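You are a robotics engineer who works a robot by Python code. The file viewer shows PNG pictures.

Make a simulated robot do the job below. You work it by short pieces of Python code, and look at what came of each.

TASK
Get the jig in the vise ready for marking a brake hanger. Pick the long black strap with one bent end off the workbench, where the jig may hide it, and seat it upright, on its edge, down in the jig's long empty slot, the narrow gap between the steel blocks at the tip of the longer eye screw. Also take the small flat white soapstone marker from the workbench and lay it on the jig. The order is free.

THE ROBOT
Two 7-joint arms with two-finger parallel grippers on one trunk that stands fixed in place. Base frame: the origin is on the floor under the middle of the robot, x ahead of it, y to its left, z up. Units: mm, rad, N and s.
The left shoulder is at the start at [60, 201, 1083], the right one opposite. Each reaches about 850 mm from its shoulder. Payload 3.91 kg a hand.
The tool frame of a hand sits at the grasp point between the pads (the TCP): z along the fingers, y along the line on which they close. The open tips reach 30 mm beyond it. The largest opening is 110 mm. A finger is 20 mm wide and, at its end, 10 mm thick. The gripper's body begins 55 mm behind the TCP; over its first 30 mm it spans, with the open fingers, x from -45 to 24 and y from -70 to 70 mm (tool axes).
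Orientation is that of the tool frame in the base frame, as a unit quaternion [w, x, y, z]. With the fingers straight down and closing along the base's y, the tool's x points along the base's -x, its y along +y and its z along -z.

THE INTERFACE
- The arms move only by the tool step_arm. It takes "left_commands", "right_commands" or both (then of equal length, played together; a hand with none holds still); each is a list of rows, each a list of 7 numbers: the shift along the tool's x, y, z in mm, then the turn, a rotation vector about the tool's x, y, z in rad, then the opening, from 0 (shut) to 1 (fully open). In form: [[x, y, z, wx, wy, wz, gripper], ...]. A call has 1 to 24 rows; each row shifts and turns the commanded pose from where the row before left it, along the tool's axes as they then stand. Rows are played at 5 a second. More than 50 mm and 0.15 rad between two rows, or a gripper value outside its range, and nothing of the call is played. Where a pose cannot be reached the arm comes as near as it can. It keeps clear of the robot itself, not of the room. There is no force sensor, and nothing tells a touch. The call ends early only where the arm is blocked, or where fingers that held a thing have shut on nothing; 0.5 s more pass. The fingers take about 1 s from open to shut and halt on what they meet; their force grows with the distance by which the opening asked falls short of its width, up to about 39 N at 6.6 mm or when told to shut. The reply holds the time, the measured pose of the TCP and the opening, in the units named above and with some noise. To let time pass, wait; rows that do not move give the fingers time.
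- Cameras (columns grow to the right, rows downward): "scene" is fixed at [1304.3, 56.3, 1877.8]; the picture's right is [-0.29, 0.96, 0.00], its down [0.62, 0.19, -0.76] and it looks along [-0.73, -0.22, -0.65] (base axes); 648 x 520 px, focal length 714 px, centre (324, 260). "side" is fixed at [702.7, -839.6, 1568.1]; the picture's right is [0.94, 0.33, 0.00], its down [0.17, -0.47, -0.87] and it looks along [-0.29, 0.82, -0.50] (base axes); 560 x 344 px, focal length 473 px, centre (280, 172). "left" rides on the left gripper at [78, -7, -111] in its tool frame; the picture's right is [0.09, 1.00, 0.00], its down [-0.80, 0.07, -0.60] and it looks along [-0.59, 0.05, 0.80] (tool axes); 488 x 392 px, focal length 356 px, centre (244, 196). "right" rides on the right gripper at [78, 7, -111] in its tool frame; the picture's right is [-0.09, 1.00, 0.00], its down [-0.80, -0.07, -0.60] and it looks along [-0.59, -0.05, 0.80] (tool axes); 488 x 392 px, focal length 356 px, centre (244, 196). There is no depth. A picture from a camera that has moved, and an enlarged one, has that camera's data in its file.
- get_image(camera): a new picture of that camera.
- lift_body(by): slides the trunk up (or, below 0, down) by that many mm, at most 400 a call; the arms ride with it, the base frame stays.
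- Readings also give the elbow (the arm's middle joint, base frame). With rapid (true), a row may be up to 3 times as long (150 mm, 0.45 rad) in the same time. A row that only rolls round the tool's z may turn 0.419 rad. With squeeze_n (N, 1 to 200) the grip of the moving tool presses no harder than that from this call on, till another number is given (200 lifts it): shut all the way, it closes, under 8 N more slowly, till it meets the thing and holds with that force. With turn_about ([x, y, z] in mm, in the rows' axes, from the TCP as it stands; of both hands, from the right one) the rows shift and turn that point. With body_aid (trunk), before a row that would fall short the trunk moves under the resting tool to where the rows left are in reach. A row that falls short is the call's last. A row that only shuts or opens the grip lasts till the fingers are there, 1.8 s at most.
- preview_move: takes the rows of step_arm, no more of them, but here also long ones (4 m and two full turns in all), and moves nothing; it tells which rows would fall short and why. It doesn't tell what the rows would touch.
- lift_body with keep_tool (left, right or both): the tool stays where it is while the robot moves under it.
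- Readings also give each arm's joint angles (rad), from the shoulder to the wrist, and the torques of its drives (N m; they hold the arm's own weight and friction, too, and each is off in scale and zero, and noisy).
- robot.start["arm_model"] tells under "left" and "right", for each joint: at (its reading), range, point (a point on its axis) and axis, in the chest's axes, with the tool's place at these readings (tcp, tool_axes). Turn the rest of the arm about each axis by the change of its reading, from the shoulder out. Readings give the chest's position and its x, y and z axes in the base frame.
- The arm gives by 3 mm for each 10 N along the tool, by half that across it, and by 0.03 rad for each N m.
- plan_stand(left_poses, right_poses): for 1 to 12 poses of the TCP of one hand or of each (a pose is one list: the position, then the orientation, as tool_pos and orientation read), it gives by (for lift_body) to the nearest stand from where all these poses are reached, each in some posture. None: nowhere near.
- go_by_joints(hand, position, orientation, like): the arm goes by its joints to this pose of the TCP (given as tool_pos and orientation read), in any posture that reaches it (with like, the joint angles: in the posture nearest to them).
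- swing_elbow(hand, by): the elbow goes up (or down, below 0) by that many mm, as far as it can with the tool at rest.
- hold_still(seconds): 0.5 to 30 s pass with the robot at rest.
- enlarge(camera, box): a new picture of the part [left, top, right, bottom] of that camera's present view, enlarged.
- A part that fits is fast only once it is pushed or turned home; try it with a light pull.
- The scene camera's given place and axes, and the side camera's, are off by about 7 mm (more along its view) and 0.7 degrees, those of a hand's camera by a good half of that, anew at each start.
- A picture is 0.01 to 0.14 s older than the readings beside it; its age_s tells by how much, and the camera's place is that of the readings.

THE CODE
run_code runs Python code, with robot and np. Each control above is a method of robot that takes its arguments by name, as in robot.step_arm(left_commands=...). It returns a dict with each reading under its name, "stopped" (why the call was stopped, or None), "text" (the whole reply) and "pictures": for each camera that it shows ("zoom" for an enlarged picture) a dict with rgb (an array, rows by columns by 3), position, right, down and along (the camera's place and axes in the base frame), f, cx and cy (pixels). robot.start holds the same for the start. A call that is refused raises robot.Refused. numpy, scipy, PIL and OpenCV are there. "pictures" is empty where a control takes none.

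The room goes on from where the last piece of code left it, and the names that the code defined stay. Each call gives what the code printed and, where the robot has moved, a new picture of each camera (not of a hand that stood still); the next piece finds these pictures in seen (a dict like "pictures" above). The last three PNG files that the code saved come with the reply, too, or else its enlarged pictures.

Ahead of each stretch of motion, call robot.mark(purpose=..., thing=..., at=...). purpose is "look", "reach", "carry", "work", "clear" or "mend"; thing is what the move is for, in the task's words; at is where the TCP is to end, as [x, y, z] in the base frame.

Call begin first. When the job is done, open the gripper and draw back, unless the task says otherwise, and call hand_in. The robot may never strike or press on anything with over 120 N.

Request:
begin()

```text
The code runs in /workdir/runs/start0.
time: 0.0
left_tool_pos: [377.7, 0.8, 1297.2]
left_orientation: [-0.002, 0.0, 1.0, 0.0]
left_width: 110.0
left_joint angles: [-0.915, 0.454, -0.18, 1.054, -0.185, 1.876, 0.709]
left_joint torques: [-3.45, -9.26, 0.41, -6.54, -0.05, 0.0, -0.04]
left_elbow: [150.1, 196.4, 1410.5]
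right_tool_pos: [316.6, -314.6, 1325.4]
right_orientation: [-0.001, 0.001, 1.0, 0.0]
right_width: 110.1
right_joint angles: [0.274, -0.089, 0.403, 1.246, -0.344, 2.0, -0.016]
right_joint torques: [-1.44, -5.05, 2.12, -5.19, 0.04, 0.05, 0.0]
right_elbow: [29.7, -309.5, 1398.3]
trunk travel left (down, up): [-527.0, 63.0]
chest position: [1.5, -0.3, 1082.4]
chest axes: [[1.0, 0.0, -0.0011], [0.0, 1.0, 0.0007], [0.0011, -0.0007, 1.0]]
at 0 s; pictures: scene, right, left, side
```

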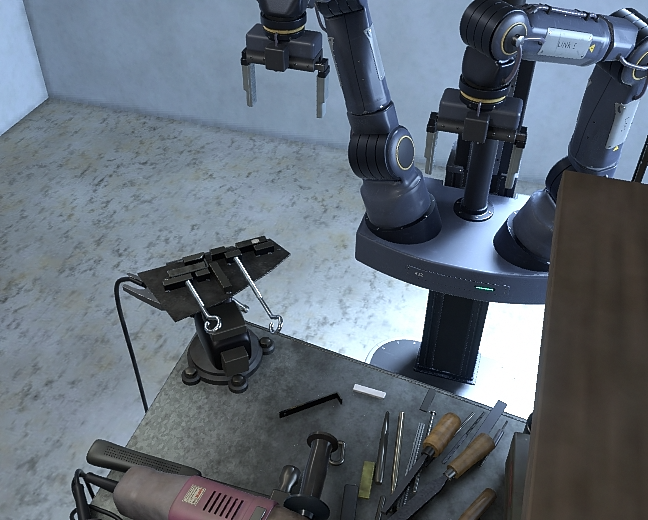

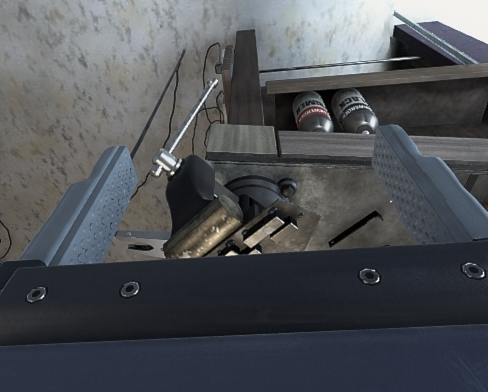

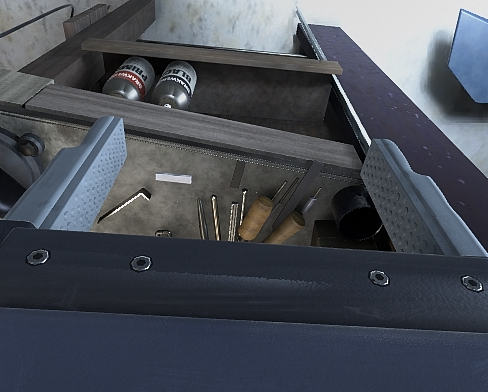

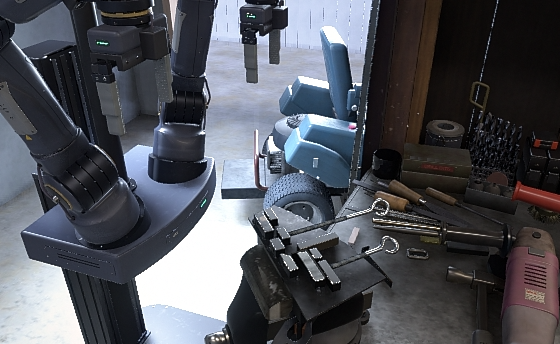

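```python
import numpy as np, json
from PIL import Image
print(robot.start.keys())
print(robot.start['arm_model'])
for k,v in robot.start['pictures'].items():
    print(k,{a:(b if a!='rgb' else b.shape) for a,b in v.items()})
Z={}
def zoom(cam,box,name):
    r=robot.enlarge(camera=cam,box=box)
    p=r['pictures']['zoom']; Z[name]=p
    Image.fromarray(p['rgb']).save(name+'.png')
    print(name,{a:(b if a!='rgb' else b.shape) for a,b in p.items()})
    return p
zoom('scene',[125,215,305,355],'sc_jig')
zoom('side',[235,185,415,325],'sd_jig')
zoom('scene',[265,360,405,440],'sc_strap')
```

```text
dict_keys(['stopped', 'text', 'time', 'left_tool_pos', 'left_orientation', 'left_width', 'left_joint angles', 'left_joint torques', 'left_elbow', 'right_tool_pos', 'right_orientation', 'right_width', 'right_joint angles', 'right_joint torques', 'right_elbow', 'trunk travel left (down, up)', 'chest position', 'chest axes', 'pictures', 'arm_model'])
{'left': {'at': [-0.91473, 0.45344, -0.1789, 1.05348, -0.1857, 1.8764, 0.70913], 'range': [[-2.25147, 2.25147], [-1.46608, 2.05949], [-2.56563, 2.56563], [0.03491, 2.6529], [-2.86234, 2.86234], [-2.00713, 2.00713], [-3.00197, 3.00197]], 'point': [[59.0, 146.9, -151.0], [58.8, 202.2, 0.1], [85.8, 200.5, 97.9], [148.8, 196.4, 325.9], [221.0, 134.4, 356.1], [374.5, 2.7, 420.2], [374.6, 2.7, 350.2]], 'axis': [[-0.0011, 0.3436, 0.9391], [0.7926, 0.5729, -0.2087], [-0.2662, 0.0172, -0.9638], [0.6823, 0.7096, -0.1758], [-0.7234, 0.6207, -0.3022], [0.6511, 0.759, 0.0003], [-0.0013, 0.0008, 1.0]], 'slides': [False, False, False, False, False, False, False], 'tcp': [374.7, 2.6, 215.2], 'tool_axes': [[-1.0, 0.0, -0.0013], [0.0, 1.0, -0.0008], [0.0013, -0.0008, -1.0]]}, 'right': {'at': [0.27471, -0.08814, 0.40282, 1.24529, -0.34453, 1.99962, -0.01501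], 'range': [[-2.25147, 2.25147], [-1.46608, 2.05949], [-2.56563, 2.56563], [0.03491, 2.6529], [-2.86234, 2.86234], [-2.00713, 2.00713], [-3.00197, 3.00197]], 'point': [[59.0, -145.5, -150.8], [58.8, -200.6, 0.4], [50.1, -232.9, 96.2], [29.8, -308.2, 319.5], [120.5, -309.6, 361.1], [313.4, -312.4, 449.6], [313.4, -312.5, 379.6]], 'axis': [[0.0011, 0.3422, -0.9396], [0.2708, 0.9044, 0.3297], [-0.0858, -0.3184, 0.9441], [-0.1267, 0.9433, 0.3067], [0.9089, -0.0135, 0.4168], [0.015, 0.9999, -0.0004], [0.0011, -0.0004, -1.0]], 'slides': [False, False, False, False, False, False, False], 'tcp': [313.6, -312.5, 244.6], 'tool_axes': [[-1.0, 0.0, -0.0011], [0.0, 1.0, -0.0004], [0.0011, -0.0004, -1.0]]}}
scene {'position': array([1304.3,   56.3, 1877.8]), 'right': array([-0.2903,  0.9569,  0.    ]), 'down': array([ 0.6197,  0.188 , -0.762 ]), 'along': array([-0.7292, -0.2212, -0.6476]), 'f': 714.3, 'cx': 324.0, 'cy': 260.0, 'age_s': 0.118, 'rgb': (520, 648, 3)}
right {'position': array([ 237.4, -307.4, 1437.7]), 'right': array([8.730e-02, 9.962e-01, 7.000e-04]), 'down': array([ 0.8008, -0.0707,  0.5946]), 'along': array([ 0.5924, -0.0513, -0.804 ]), 'f': 356.5, 'cx': 244.0, 'cy': 196.0, 'age_s': 0.11, 'rgb': (392, 488, 3)}
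left {'position': array([ 299.6,   -5.9, 1408.5]), 'right': array([-0.0888,  0.996 ,  0.0019]), 'down': array([0.8008, 0.0703, 0.5948]), 'along': array([ 0.5923,  0.0544, -0.8038]), 'f': 356.5, 'cx': 244.0, 'cy': 196.0, 'age_s': 0.123, 'rgb': (392, 488, 3)}
side {'position': array([ 702.7, -839.6, 1568.1]), 'right': array([0.9433, 0.3319, 0.    ]), 'down': array([ 0.1656, -0.4706, -0.8667]), 'along': array([-0.2877,  0.8175, -0.4989]), 'f': 472.6, 'cx': 280.0, 'cy': 172.0, 'age_s': 0.125, 'rgb': (344, 560, 3)}
sc_jig {'position': array([1304.3,   56.3, 1877.8]), 'right': array([-0.2903,  0.9569,  0.    ]), 'down': array([ 0.6197,  0.188 , -0.762 ]), 'along': array([-0.7292, -0.2212, -0.6476]), 'f': 2571.6, 'cx': 716.4, 'cy': 170.0, 'age_s': 0.118, 'rgb': (520, 648, 3)}
sd_jig {'position': array([ 702.7, -839.6, 1568.1]), 'right': array([0.9433, 0.3319, 0.    ]), 'down': array([ 0.1656, -0.4706, -0.8667]), 'along': array([-0.2877,  0.8175, -0.4989]), 'f': 1161.2, 'cx': 169.4, 'cy': -31.9, 'age_s': 0.125, 'rgb': (344, 560, 3)}
sc_strap {'position': array([1304.3,   56.3, 1877.8]), 'right': array([-0.2903,  0.9569,  0.    ]), 'down': array([ 0.6197,  0.188 , -0.762 ]), 'along': array([-0.7292, -0.2212, -0.6476]), 'f': 3306.4, 'cx': 273.1, 'cy': -388.0, 'age_s': 0.118, 'rgb': (520, 648, 3)}
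at 0 s; pictures: sc_jig.png, sd_jig.png, sc_strap.png
```

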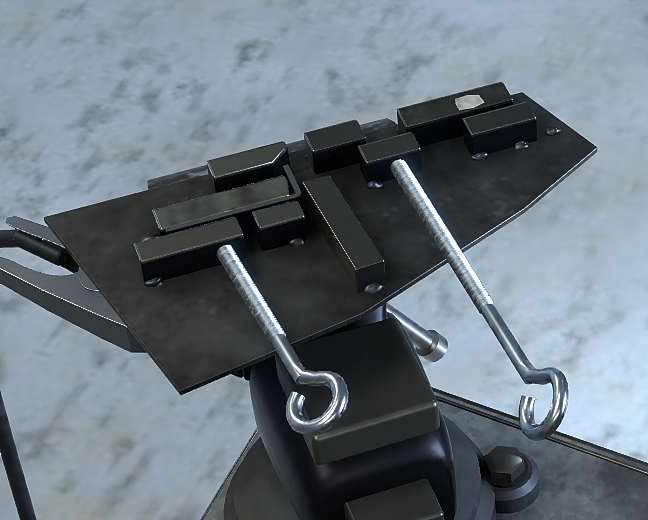

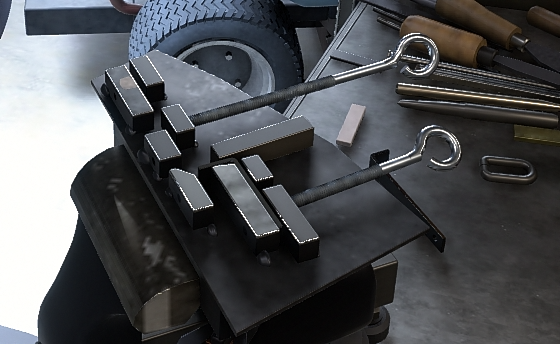

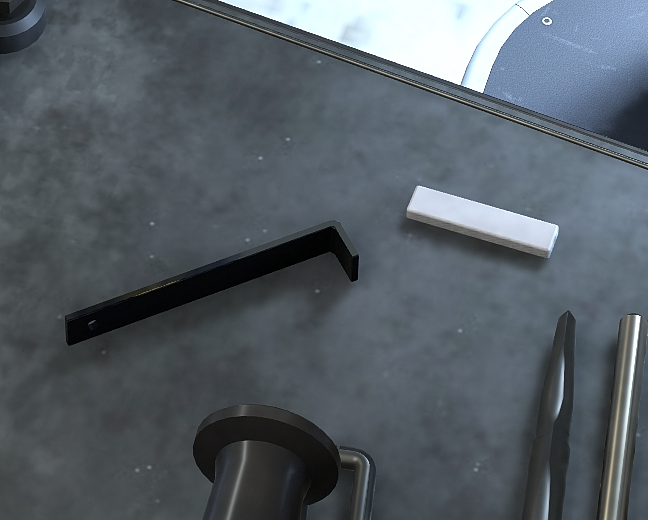

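```python
def up(name,s=2,gamma=0.6):
    a=Z[name]['rgb'].astype(float)/255
    im=Image.fromarray((a**gamma*255).astype(np.uint8))
    im=im.resize((im.width*s,im.height*s),Image.LANCZOS); im.save(name+'.png')
zoom('scene',[190,225,298,311],'sc_j2'); up('sc_j2')
zoom('side',[243,200,343,262],'sd_j2'); up('sd_j2')
zoom('right',[200,170,330,274],'r_j'); up('r_j')
```

```text
sc_j2 {'position': array([1304.3,   56.3, 1877.8]), 'right': array([-0.2903,  0.9569,  0.    ]), 'down': array([ 0.6197,  0.188 , -0.762 ]), 'along': array([-0.7292, -0.2212, -0.6476]), 'f': 4286.1, 'cx': 804.0, 'cy': 212.0, 'age_s': 0.118, 'rgb': (520, 648, 3)}
sd_j2 {'position': array([ 702.7, -839.6, 1568.1]), 'right': array([0.9433, 0.3319, 0.    ]), 'down': array([ 0.1656, -0.4706, -0.8667]), 'along': array([-0.2877,  0.8175, -0.4989]), 'f': 2622.0, 'cx': 207.9, 'cy': -155.4, 'age_s': 0.125, 'rgb': (344, 560, 3)}
r_j {'position': array([ 237.4, -307.4, 1437.7]), 'right': array([8.730e-02, 9.962e-01, 7.000e-04]), 'down': array([ 0.8008, -0.0707,  0.5946]), 'along': array([ 0.5924, -0.0513, -0.804 ]), 'f': 1338.3, 'cx': 165.2, 'cy': 98.4, 'age_s': 0.11, 'rgb': (392, 488, 3)}
at 0 s; pictures: sc_j2.png, sd_j2.png, r_j.png
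```

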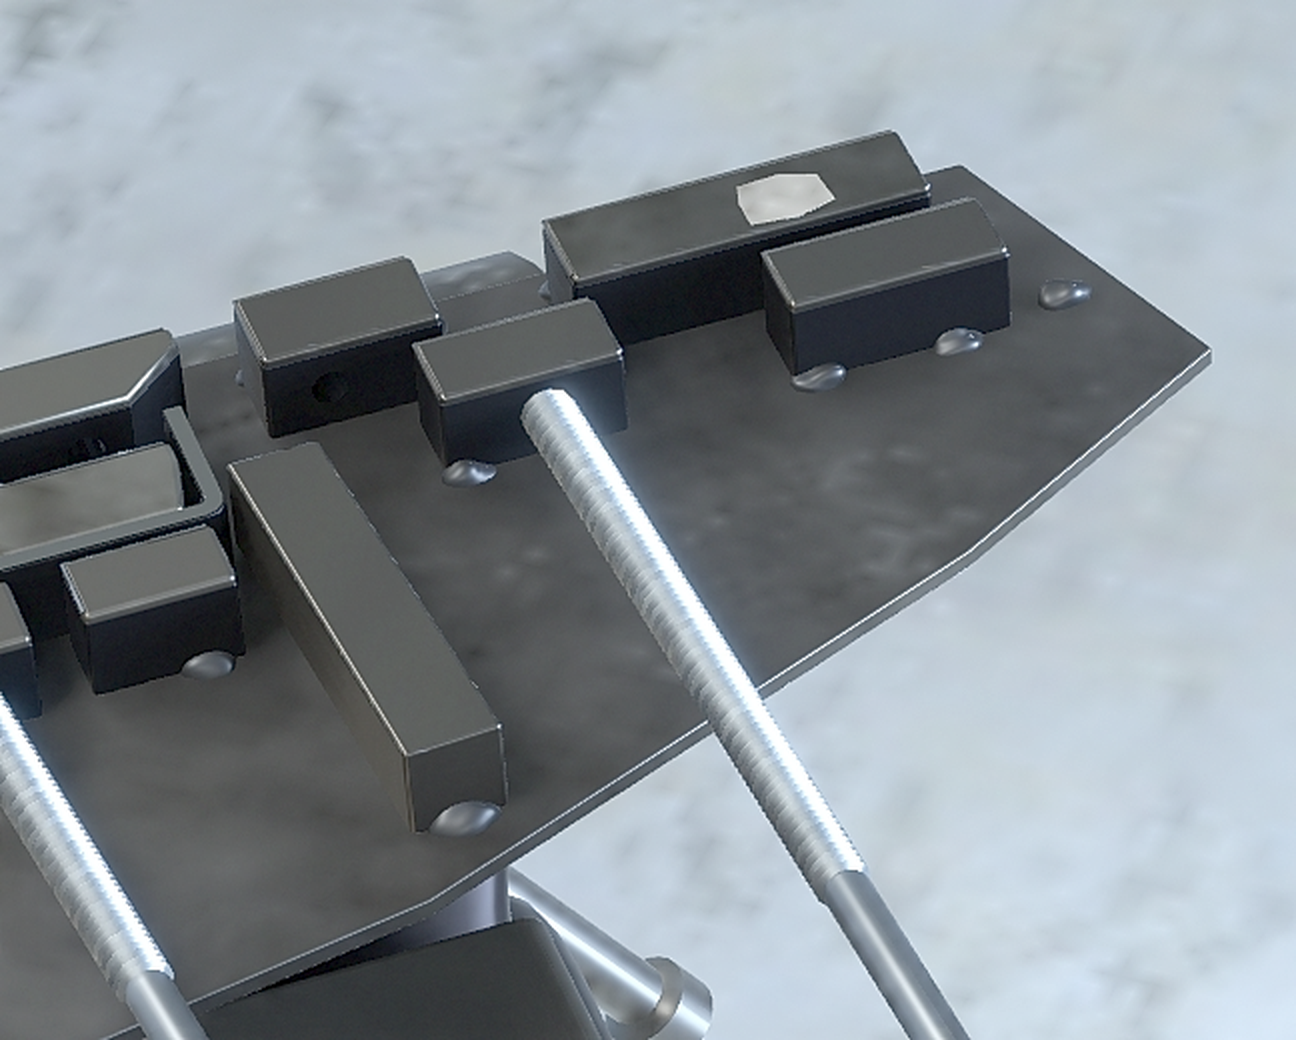

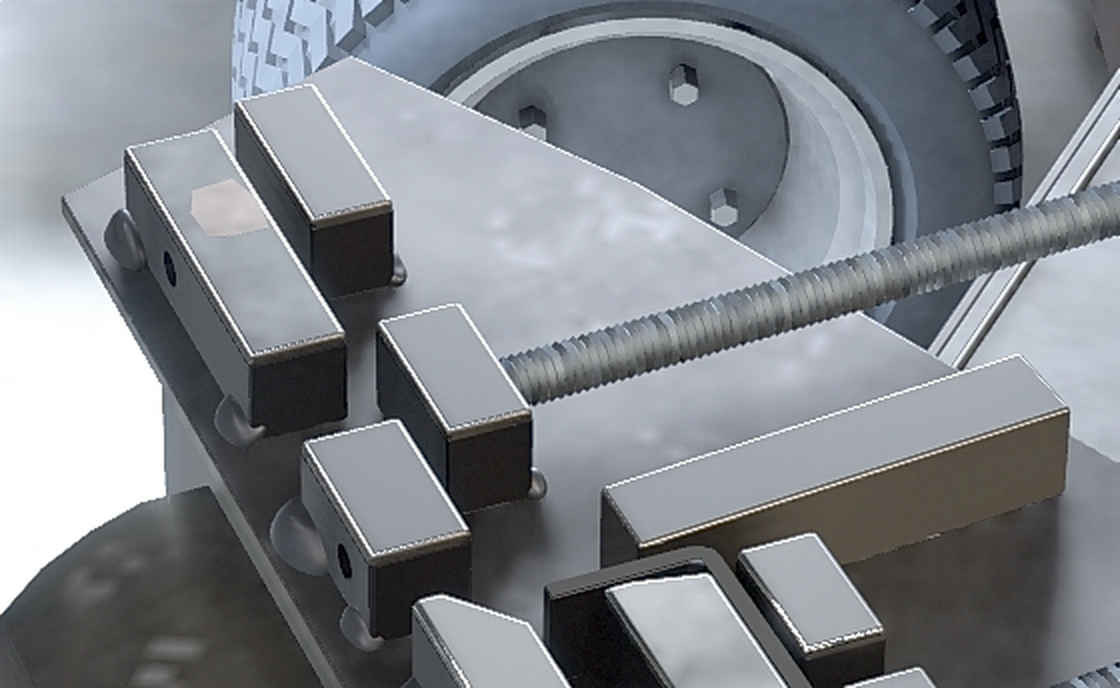

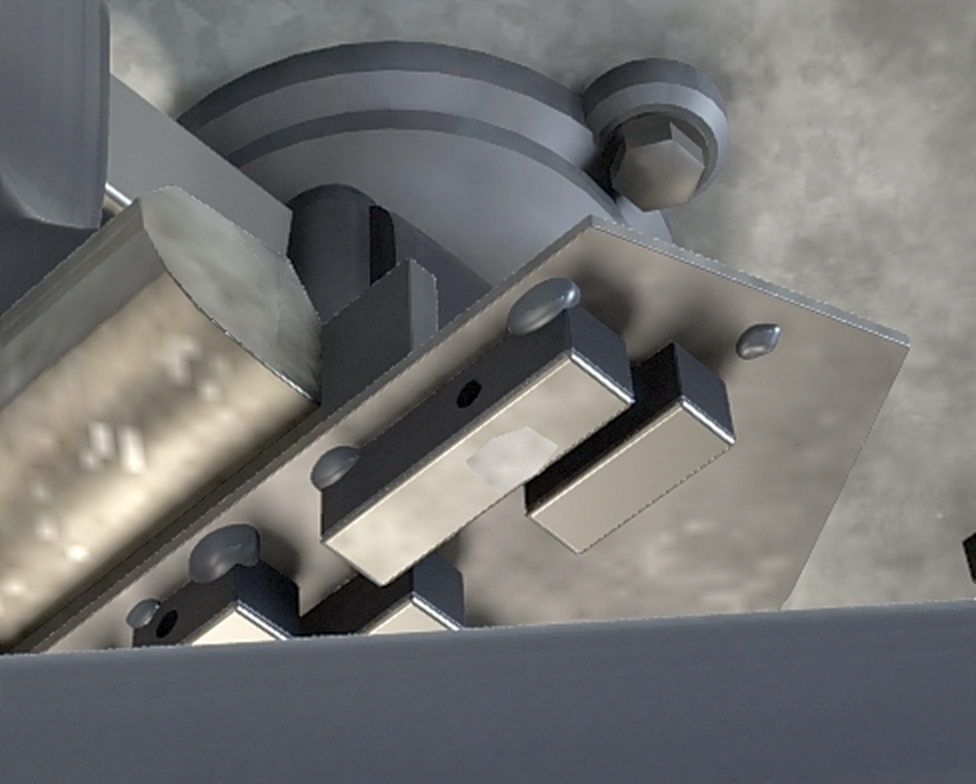

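```python
def ray(p,u,v,s=1):
    u=(u+0.5)/s-0.5 if s!=1 else u; v=(v+0.5)/s-0.5 if s!=1 else v
    d=p['along']+p['right']*(u-p['cx'])/p['f']+p['down']*(v-p['cy'])/p['f']
    return np.array(p['position'],float),d/np.linalg.norm(d)
def tri(rs):
    A=np.zeros((3,3));b=np.zeros(3)
    for o,d in rs:
        M=np.eye(3)-np.outer(d,d);A+=M;b+=M@o
    x=np.linalg.solve(A,b)
    return x,[round(float(np.linalg.norm(np.cross(x-o,d))),1) for o,d in rs]
def onz(r,z):
    o,d=r; return o+d*(z-o[2])/d[2]
def proj(p,X,s=1):
    q=np.array(X)-p['position']; z=q@p['along']
    u=p['cx']+p['f']*(q@p['right'])/z; v=p['cy']+p['f']*(q@p['down'])/z
    return np.array([(u+.5)*s-.5,(v+.5)*s-.5]).T
np.set_printoptions(precision=1,suppress=True)
J={'A1':[(543,221),(250,357),(324,541)],'A2':[(892,130),(126,150),(572,355)],'A3':[(930,187),(216,130),(634,402)],'A4':[(577,285),(344,336),(383,586)],
'B1':[(762,254),(314,221),(528,514)],'B2':[(972,198),(236,101),(683,399)],'B3':[(1008,251),(313,85),(735,441)],'B4':[(793,309),(390,202),(580,553)],
'C1':[(414,346),(448,431),None],'C2':[(590,298),(380,322),(413,595)],'C3':[(623,351),(459,304),None],'C4':[(442,400),(530,408),None],
'D1':[(234,302),(371,559),None],'D2':[(407,257),(304,442),(238,602)],'D3':[(442,320),(398,420),None],'D4':[(263,366),(469,533),None],
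'P1':[(961,166),(62,199),(592,222)],'P2':[(1211,350),(352,57),(909,346)]}
for k,v in J.items():
    rs=[ray(Z[n],*uv,2) for n,uv in zip(['sc_j2','sd_j2','r_j'],v) if uv]
    print(k,*tri(rs),'|',*tri(rs[:2]))
zoom('right',[315,195,405,267],'r_s'); up('r_s')
zoom('left',[85,150,205,246],'l_s'); up('l_s')
zoom('side',[335,215,435,295],'sd_s'); up('sd_s')
```

```text
A1 [ 501.7 -334.2 1160.1] [3.1, 3.4, 2.9] | [ 501.3 -336.3 1160.1] [2.7, 2.7]
A2 [ 469.7 -297.3 1160.4] [2.5, 3.2, 2.4] | [ 469.  -298.8 1159.9] [2.5, 2.5]
A3 [ 479.2 -288.6 1160.1] [2.4, 3.0, 1.9] | [ 478.7 -289.8 1159.6] [2.5, 2.5]
A4 [ 511.6 -325.9 1159.6] [2.5, 3.1, 2.3] | [ 511.  -327.4 1159.2] [2.4, 2.4]
B1 [ 499.2 -304.4 1160.2] [2.6, 3.0, 2.2] | [ 498.9 -306.  1160.1] [2.5, 2.5]
B2 [ 479.6 -282.1 1160.2] [2.2, 2.6, 1.9] | [ 479.3 -283.5 1160.1] [2.2, 2.2]
B3 [ 488.1 -274.5 1159.8] [2.1, 2.5, 1.5] | [ 487.7 -275.4 1159.4] [2.1, 2.1]
B4 [ 507.6 -297.  1159.8] [2.1, 2.6, 1.9] | [ 507.2 -298.3 1159.5] [2.1, 2.1]
C1 [ 530.3 -342.5 1160.2] [2.7, 2.7] | [ 530.3 -342.5 1160.2] [2.7, 2.7]
C2 [ 514.5 -322.1 1159.9] [3.2, 3.2, 2.6] | [ 514.6 -324.2 1160.4] [2.7, 2.7]
C3 [ 522.8 -316.3 1159.7] [2.7, 2.7] | [ 522.8 -316.3 1159.7] [2.7, 2.7]
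C4 [ 538.8 -334.9 1160.1] [2.4, 2.4] | [ 538.8 -334.9 1160.1] [2.4, 2.4]
D1 [ 529.2 -368.7 1160.1] [3.1, 3.1] | [ 529.2 -368.7 1160.1] [3.1, 3.1]
D2 [ 513.9 -348.1 1159.7] [3.6, 3.4, 3.1] | [ 513.9 -350.5 1160.3] [2.9, 2.9]
D3 [ 523.3 -341.6 1159.4] [2.7, 2.7] | [ 523.3 -341.6 1159.4] [2.7, 2.7]
D4 [ 539.1 -360.1 1159.7] [2.7, 2.7] | [ 539.1 -360.1 1159.7] [2.7, 2.7]
P1 [ 458.  -292.8 1146.5] [2.4, 3.1, 2.1] | [ 457.1 -294.1 1145.7] [2.5, 2.5]
P2 [ 484.3 -248.1 1146.5] [1.8, 2.3, 1.2] | [ 483.8 -248.7 1146. ] [1.9, 1.9]
r_s {'position': array([ 237.4, -307.4, 1437.7]), 'right': array([0.1, 1. , 0. ]), 'down': array([ 0.8, -0.1,  0.6]), 'along': array([ 0.6, -0.1, -0.8]), 'f': 1933.1, 'cx': -385.0, 'cy': 6.2, 'age_s': 0.11, 'rgb': (392, 488, 3)}
l_s {'position': array([ 299.6,   -5.9, 1408.5]), 'right': array([-0.1,  1. ,  0. ]), 'down': array([0.8, 0.1, 0.6]), 'along': array([ 0.6,  0.1, -0.8]), 'f': 1449.8, 'cx': 646.6, 'cy': 187.9, 'age_s': 0.123, 'rgb': (392, 488, 3)}
sd_s {'position': array([ 702.7, -839.6, 1568.1]), 'right': array([0.9, 0.3, 0. ]), 'down': array([ 0.2, -0.5, -0.9]), 'along': array([-0.3,  0.8, -0.5]), 'f': 2032.0, 'cx': -171.5, 'cy': -184.9, 'age_s': 0.125, 'rgb': (344, 560, 3)}
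at 0 s; pictures: r_s.png, l_s.png, sd_s.png
```

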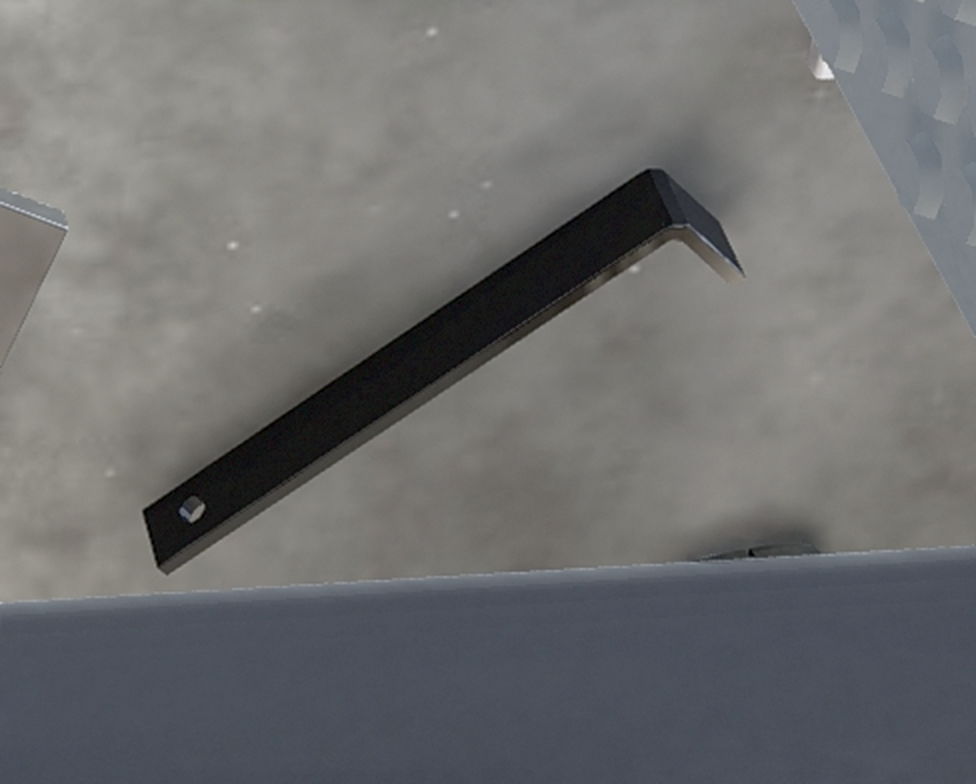

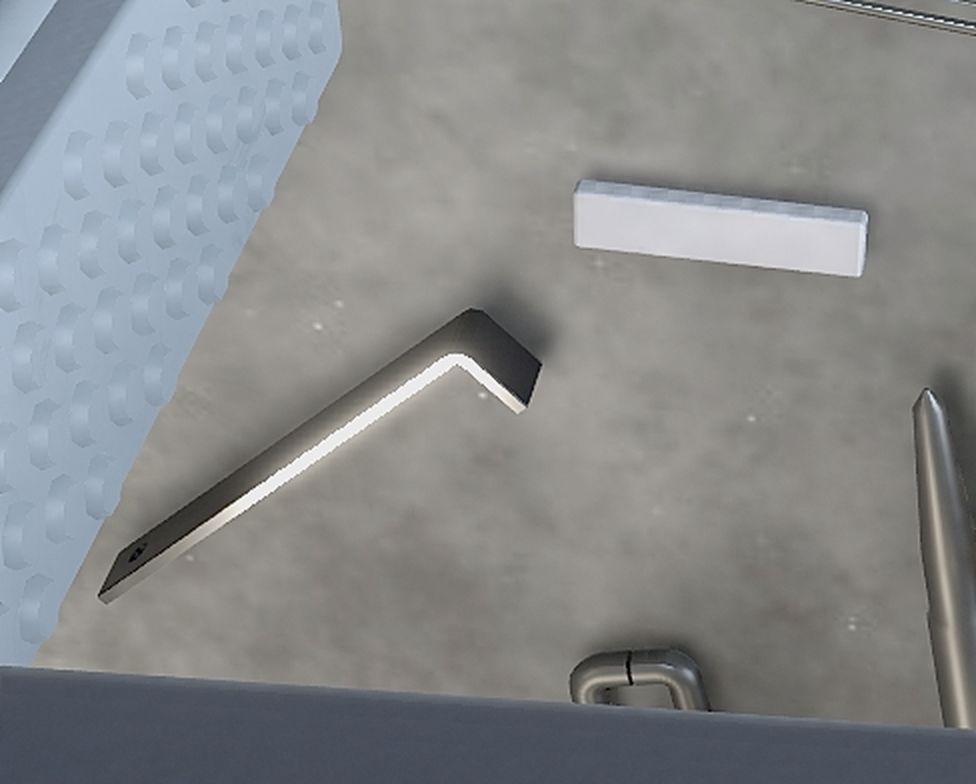

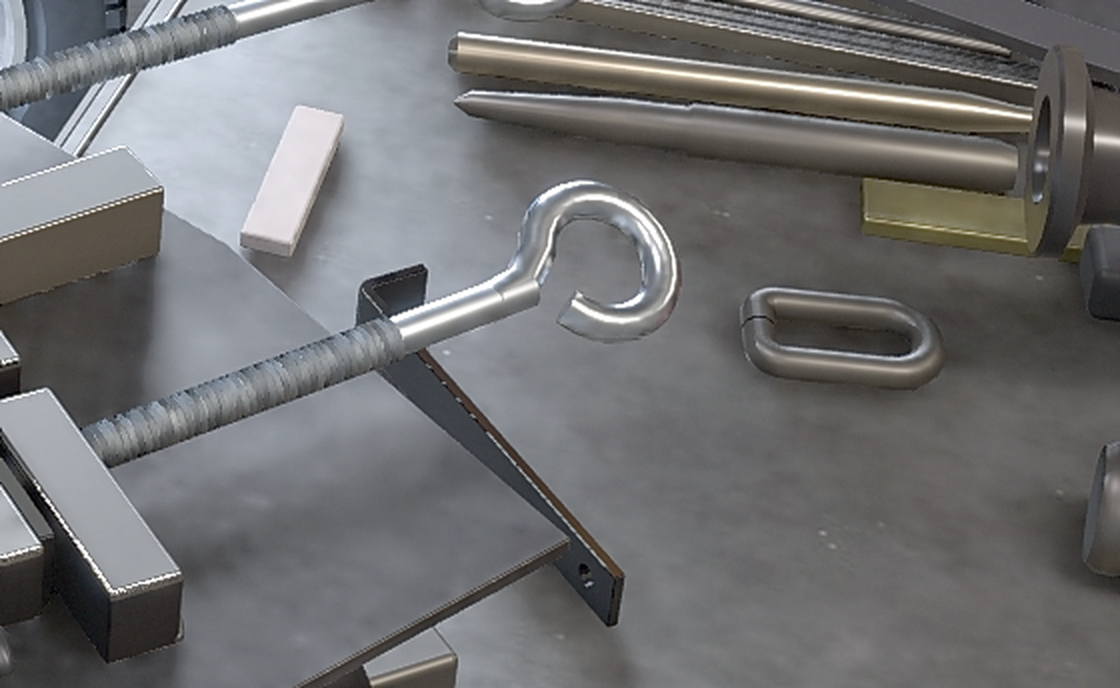

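```python
zoom('scene',[274,362,394,458],'sc_s'); up('sc_s')
zoom('scene',[130,240,238,326],'sc_j3'); up('sc_j3')
zoom('side',[270,235,410,325],'sd_j3'); up('sd_j3')
```

```text
sc_s {'position': array([1304.3,   56.3, 1877.8]), 'right': array([-0.3,  1. ,  0. ]), 'down': array([ 0.6,  0.2, -0.8]), 'along': array([-0.7, -0.2, -0.6]), 'f': 3857.5, 'cx': 270.0, 'cy': -550.0, 'age_s': 0.118, 'rgb': (520, 648, 3)}
sc_j3 {'position': array([1304.3,   56.3, 1877.8]), 'right': array([-0.3,  1. ,  0. ]), 'down': array([ 0.6,  0.2, -0.8]), 'along': array([-0.7, -0.2, -0.6]), 'f': 4286.1, 'cx': 1164.0, 'cy': 122.0, 'age_s': 0.118, 'rgb': (520, 648, 3)}
sd_j3 {'position': array([ 702.7, -839.6, 1568.1]), 'right': array([0.9, 0.3, 0. ]), 'down': array([ 0.2, -0.5, -0.9]), 'along': array([-0.3,  0.8, -0.5]), 'f': 1806.3, 'cx': 50.7, 'cy': -240.8, 'age_s': 0.125, 'rgb': (344, 560, 3)}
at 0 s; pictures: sc_s.png, sc_j3.png, sd_j3.png
```

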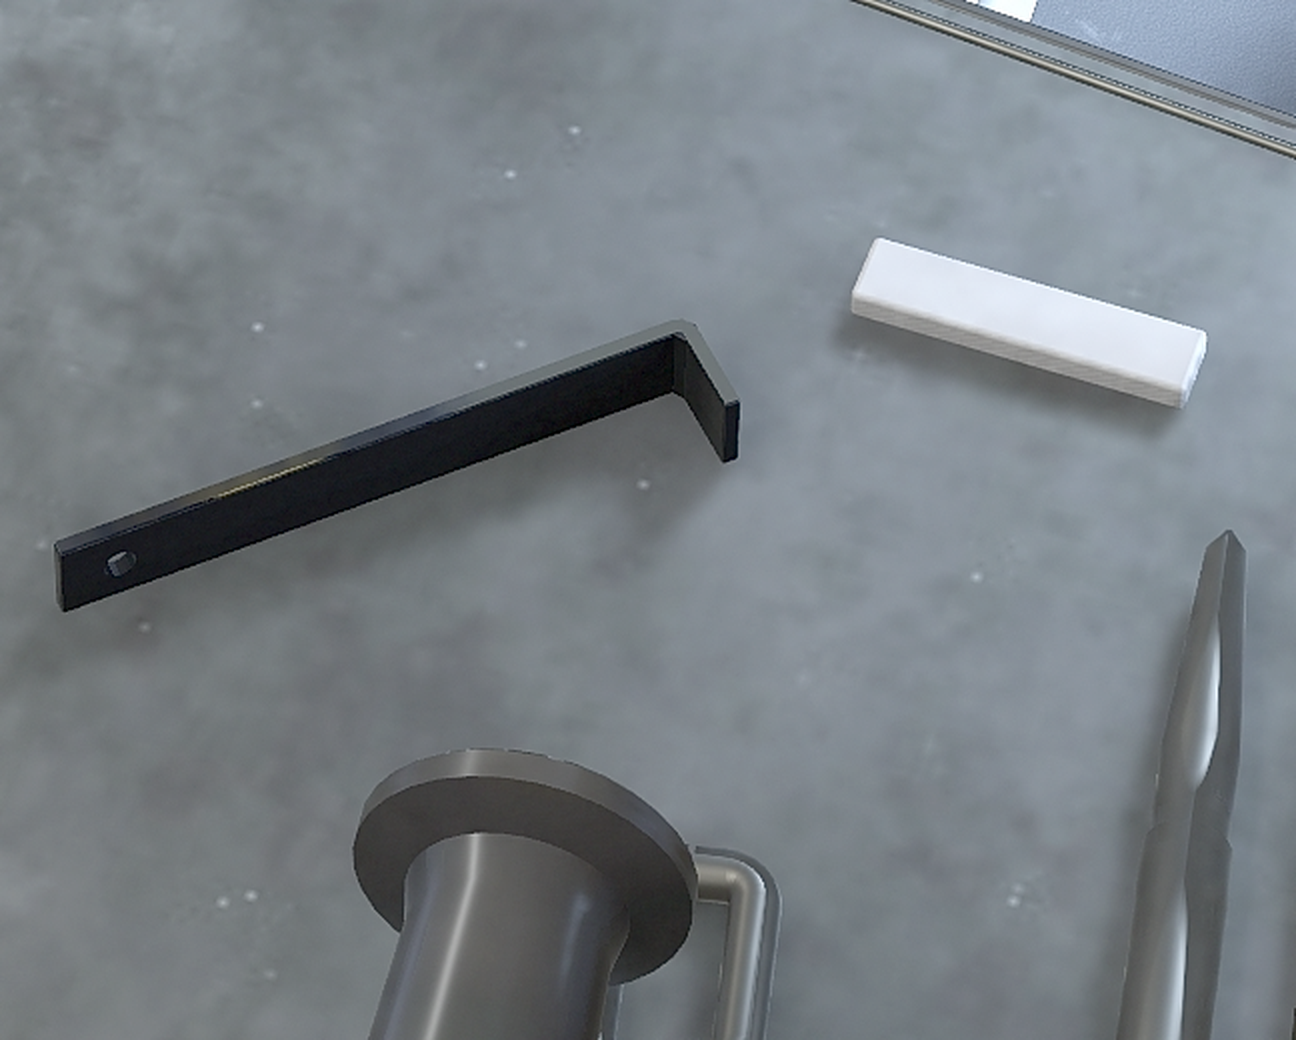

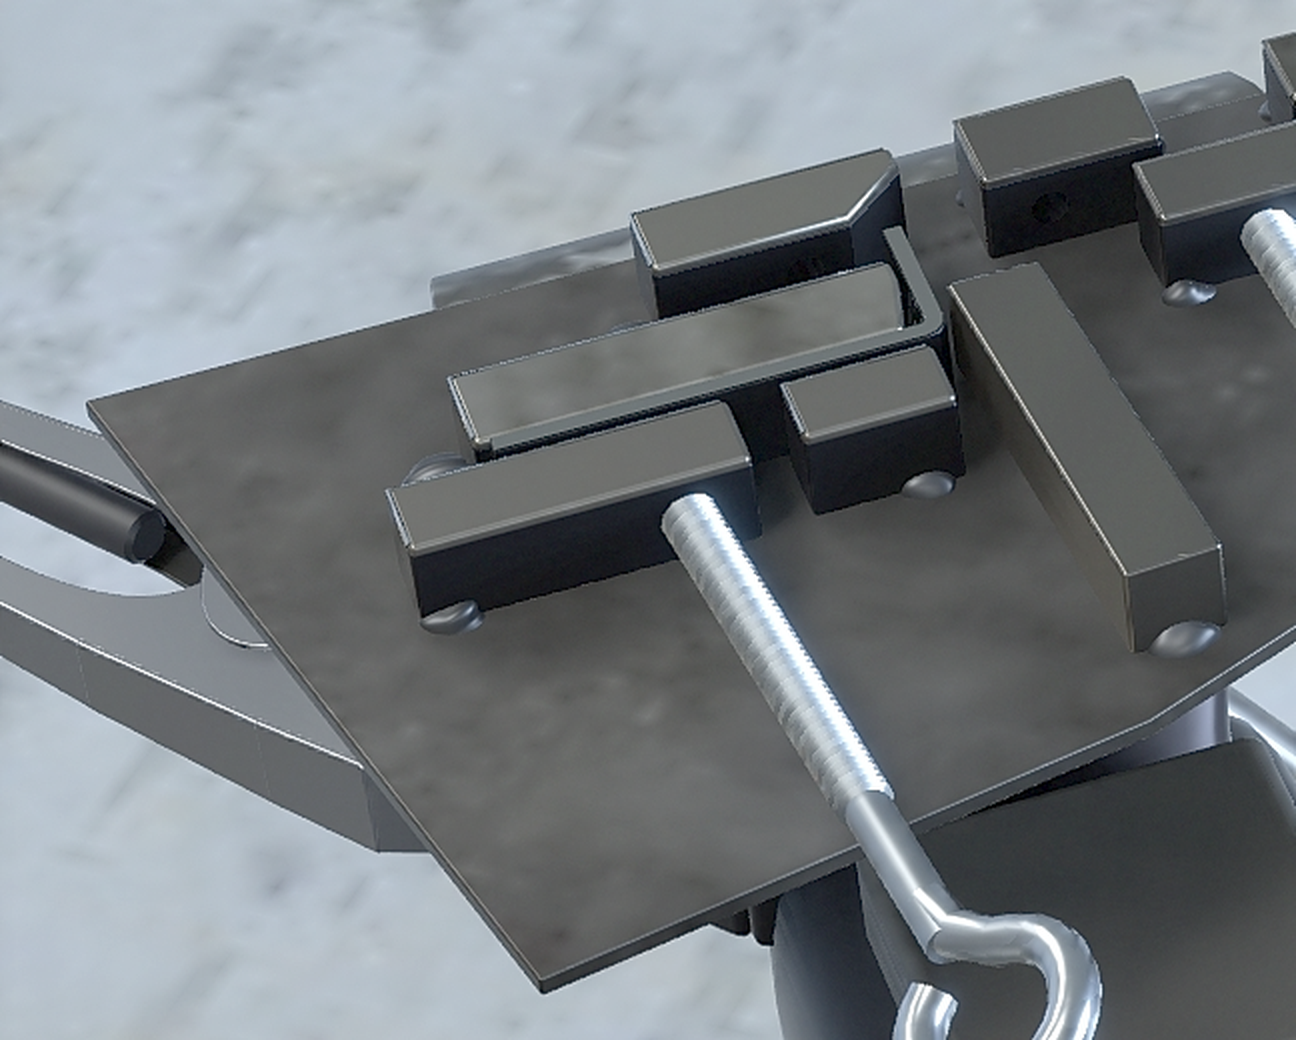

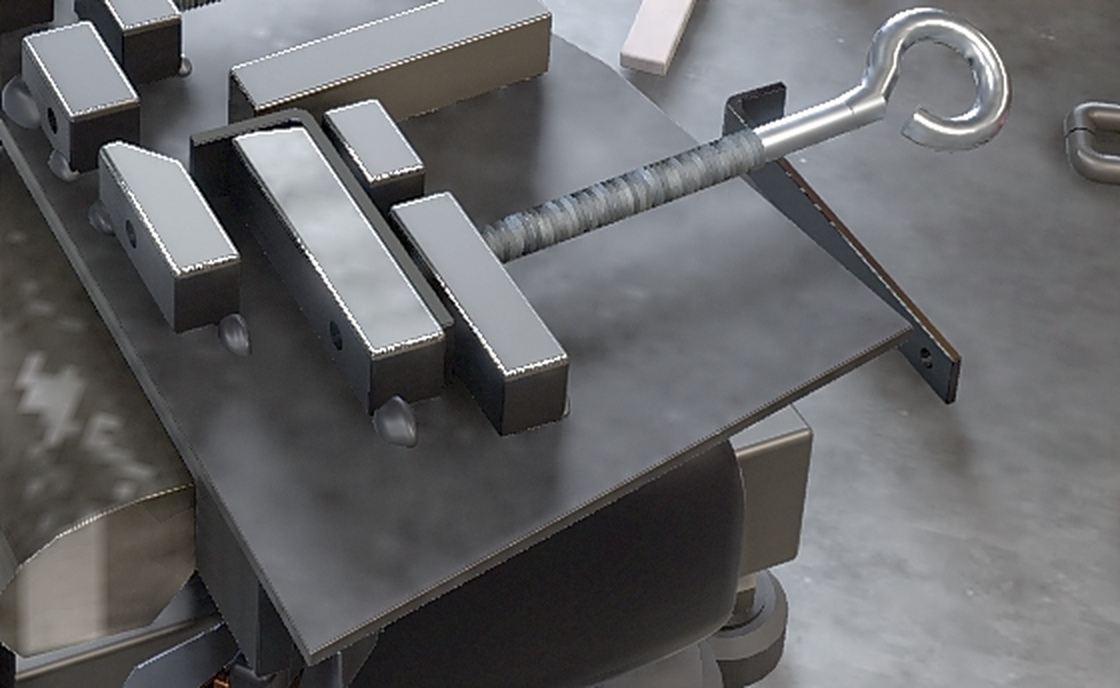

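```python
from scipy.spatial.transform import Rotation as Rot
from scipy.optimize import least_squares
def q2R(q): return Rot.from_quat([q[1],q[2],q[3],q[0]]).as_matrix()
def R2q(R):
    q=Rot.from_matrix(R).as_quat(); return [q[3],q[0],q[1],q[2]]
CAM={'sc':'scene','sd':'side','r':'right','l':'left'}
OBS=[]
def add(pic,d,s=2,w=1.0):
    for k,uv in d.items():
        if uv: OBS.append((pic,k,uv,s,w))
for k,v in J.items():
    for n,uv in zip(['sc_j2','sd_j2','r_j'],v): add(n,{k:uv})
add('sc_s',dict(S1=(54,543),S2=(61,555),S3=(739,401),S4=(725,405),S1b=(57,600),S3b=(737,457),K1=(643,485),K2=(481,365),K3=(521,344),K4=(257,327),K5=(510,174),K6=(976,577),K7=(257,403),M1=(877,238),M2=(1207,331),M3=(1185,390),M4=(852,293),T=(1228,531)))
add('sd_s',dict(S1=(612,578),S2=(624,574),S3=(421,263),S4=(427,268),S1b=(608,626),K1=(446,352),K6=(489,216),M1=(241,234),M2=(298,105),M3=(343,113),M4=(292,243),T=(455,102)))
add('r_s',dict(S1=(158,567),S2=(167,575),S3=(745,276),S4=(735,285),S1b=(143,511),S3b=(718,221),K1=(634,268),K2=(454,214),K3=(486,185),K4=(233,245),K5=(432,32),K7=(256,309)))
add('l_s',dict(S1=(99,596),S2=(106,604),S3=(528,406),S4=(520,413),S1b=(119,553),S3b=(542,364),K1=(482,395),K2=(318,326),K3=(338,304),K6=(751,418),M1=(575,193),M2=(866,222),M3=(861,277),M4=(576,246),T=(927,389)))
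add('sc_j3',dict(P3=(87,402),P4=(541,981),E1=(387,490),E4=(411,549),E3=(751,455),F3=(1222,546),F4=(1126,575),F1=(949,286),G1=(631,214),G4=(652,273),E4b=(421,617)))
add('sd_j3',dict(P3=(309,655),P4=(912,325),E1=(504,375),E4=(567,357),E3=(447,192),F4=(551,12),F1=(253,108),G1=(177,274),G4=(239,257),E4b=(566,418)))
def Rc(p):
    M=np.array([p['right'],p['down'],p['along']]).T
    U,_,Vt=np.linalg.svd(M); return U@Vt
def corr(p,c):
    R0=Rc(p); R=R0@Rot.from_rotvec(c[3:6]).as_matrix()
    q=dict(p); q['position']=np.array(p['position'])+R0@c[:3]; q['right'],q['down'],q['along']=R.T
    return q
CC={k:np.zeros(6) for k in CAM}; PT={}
def bundle(extra=None,verbose=True):
    global CC,PT
    names=sorted({o[1] for o in OBS if sum(1 for b in OBS if b[1]==o[1])>1})
    obs=[o for o in OBS if o[1] in names]
    X0=[tri([ray(Z[o[0]],*o[2],o[3]) for o in obs if o[1]==n])[0] for n in names]
    ck=list(CAM)
    def un(x): return {k:x[6*i:6*i+6]*[1,1,1,1e-3,1e-3,1e-3] for i,k in enumerate(ck)},{n:x[24+3*i:27+3*i] for i,n in enumerate(names)}
    def res(x):
        C,P=un(x); r=[]; pc={n:corr(Z[n],C[n.split('_')[0]]) for n in {o[0] for o in obs}}
        for pic,k,uv,s,w in obs: r+=list((proj(pc[pic],P[k],s)-uv)/1.5*w)
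        for k in ck:
            sg=np.array([4,4,7,.007,.007,.007])*(1 if k in('sc','sd') else .55); r+=list(C[k]/sg)
        for grp,sg in ((['A1','A2','A3','A4','B1','B2','B3','B4','C1','C2','C3','C4','D1','D2','D3','D4'],.3),(['P1','P2','P3','P4'],.3),([n for n in names if n[0]=='K'],.3)):
            z=np.array([P[n][2] for n in grp]); r+=list((z-z.mean())/sg)
        if extra: r+=list(extra(C,P))
        return np.array(r)
    s=least_squares(res,np.r_[np.zeros(24),np.ravel(X0)])
    CC,PT=un(s.x)
    if verbose:
        for k in ck: print(k,CC[k][:3],np.degrees(CC[k][3:]).round(2).tolist())
        e=s.fun[:2*len(obs)].reshape(-1,2)*1.5; print('rms',np.sqrt((e**2).mean()))
        for o,ee in zip(obs,e):
            if np.linalg.norm(ee)>4: print('bad',o,ee)
        for n in names: print(n,PT[n])
bundle()
zoom('scene',[225,15,345,125],'sc_rg'); up('sc_rg')
zoom('side',[70,40,210,145],'sd_rg'); up('sd_rg')
zoom('scene',[410,95,540,205],'sc_lg'); up('sc_lg')
```

```text
sc [ 0.1  0.  -1.9] [-0.57, -0.03, -0.68]
sd [3.3 1.  7.1] [-0.43, 0.08, 0.25]
r [-0.4 -1.8 -1.8] [0.23, -0.32, -0.02]
l [-0.6  1.3 -1.2] [-0.23, 0.0, 0.0]
rms 1.005375860023567
bad ('sc_j2', 'A4', (577, 285), 2, 1.0) [-2.9 -3. ]
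bad ('sd_j3', 'E4b', (566, 418), 2, 1.0) [-2.9 -3.3]
A1 [ 506.6 -334.5 1151. ]
A2 [ 474.4 -297.1 1151. ]
A3 [ 484.  -288.4 1150.7]
A4 [ 516.5 -326.1 1150.6]
B1 [ 504.  -304.4 1150.9]
B2 [ 484.3 -281.8 1150.8]
B3 [ 492.8 -274.1 1150.5]
B4 [ 512.5 -296.8 1150.7]
C1 [ 535.4 -340.7 1150.9]
C2 [ 519.5 -322.3 1150.9]
C3 [ 527.8 -314.6 1150.6]
C4 [ 543.8 -333.  1150.8]
D1 [ 534.4 -366.9 1150.8]
D2 [ 518.8 -348.6 1150.8]
D3 [ 528.5 -339.8 1150.4]
D4 [ 544.3 -358.2 1150.5]
E1 [ 621.9 -404.6 1151. ]
E3 [ 601.9 -364.3 1150.8]
E4 [ 630.5 -397.  1150.7]
E4b [ 630.7 -397.5 1138.7]
F1 [ 564.2 -354.  1150.7]
F4 [ 607.8 -310.5 1151. ]
G1 [ 564.5 -398.9 1151. ]
G4 [ 573.4 -391.6 1150.5]
K1 [ 639.2 -127.6  977.4]
K2 [ 625.7 -156.5  977.4]
K3 [ 620.3 -152.1  977.5]
K4 [ 629.1 -189.8  977.4]
K5 [ 590.3 -163.1  977.4]
K6 [640.3 -77.6 977.5]
K7 [ 642.4 -185.4  977.5]
M1 [ 589.  -106.8  981.8]
M2 [591.  -55.9 981.9]
M3 [602.5 -56.5 982.4]
M4 [ 600.3 -107.3  982.3]
P1 [ 462.4 -292.6 1136.8]
P2 [ 488.8 -247.3 1136.9]
P3 [ 605.3 -458.  1136.8]
P4 [ 681.5 -355.9 1136.9]
S1 [ 683.9 -201.   990.6]
S1b [ 684.2 -201.   977.8]
S2 [ 685.7 -199.5  990.9]
S3 [ 630.5 -116.   990.7]
S3b [ 630.6 -116.   977.7]
S4 [ 632.  -117.5  991. ]
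T [626.1 -44.5 983.3]
sc_rg {'position': array([1304.3,   56.3, 1877.8]), 'right': array([-0.3,  1. ,  0. ]), 'down': array([ 0.6,  0.2, -0.8]), 'along': array([-0.7, -0.2, -0.6]), 'f': 3376.9, 'cx': 508.4, 'cy': 1158.2, 'age_s': 0.118, 'rgb': (520, 648, 3)}
sd_rg {'position': array([ 702.7, -839.6, 1568.1]), 'right': array([0.9, 0.3, 0. ]), 'down': array([ 0.2, -0.5, -0.9]), 'along': array([-0.3,  0.8, -0.5]), 'f': 1548.2, 'cx': 738.7, 'cy': 432.5, 'age_s': 0.125, 'rgb': (344, 560, 3)}
sc_lg {'position': array([1304.3,   56.3, 1877.8]), 'right': array([-0.3,  1. ,  0. ]), 'down': array([ 0.6,  0.2, -0.8]), 'along': array([-0.7, -0.2, -0.6]), 'f': 3376.9, 'cx': -389.8, 'cy': 780.0, 'age_s': 0.118, 'rgb': (520, 648, 3)}
at 0 s; pictures: sc_rg.png, sd_rg.png, sc_lg.png
```

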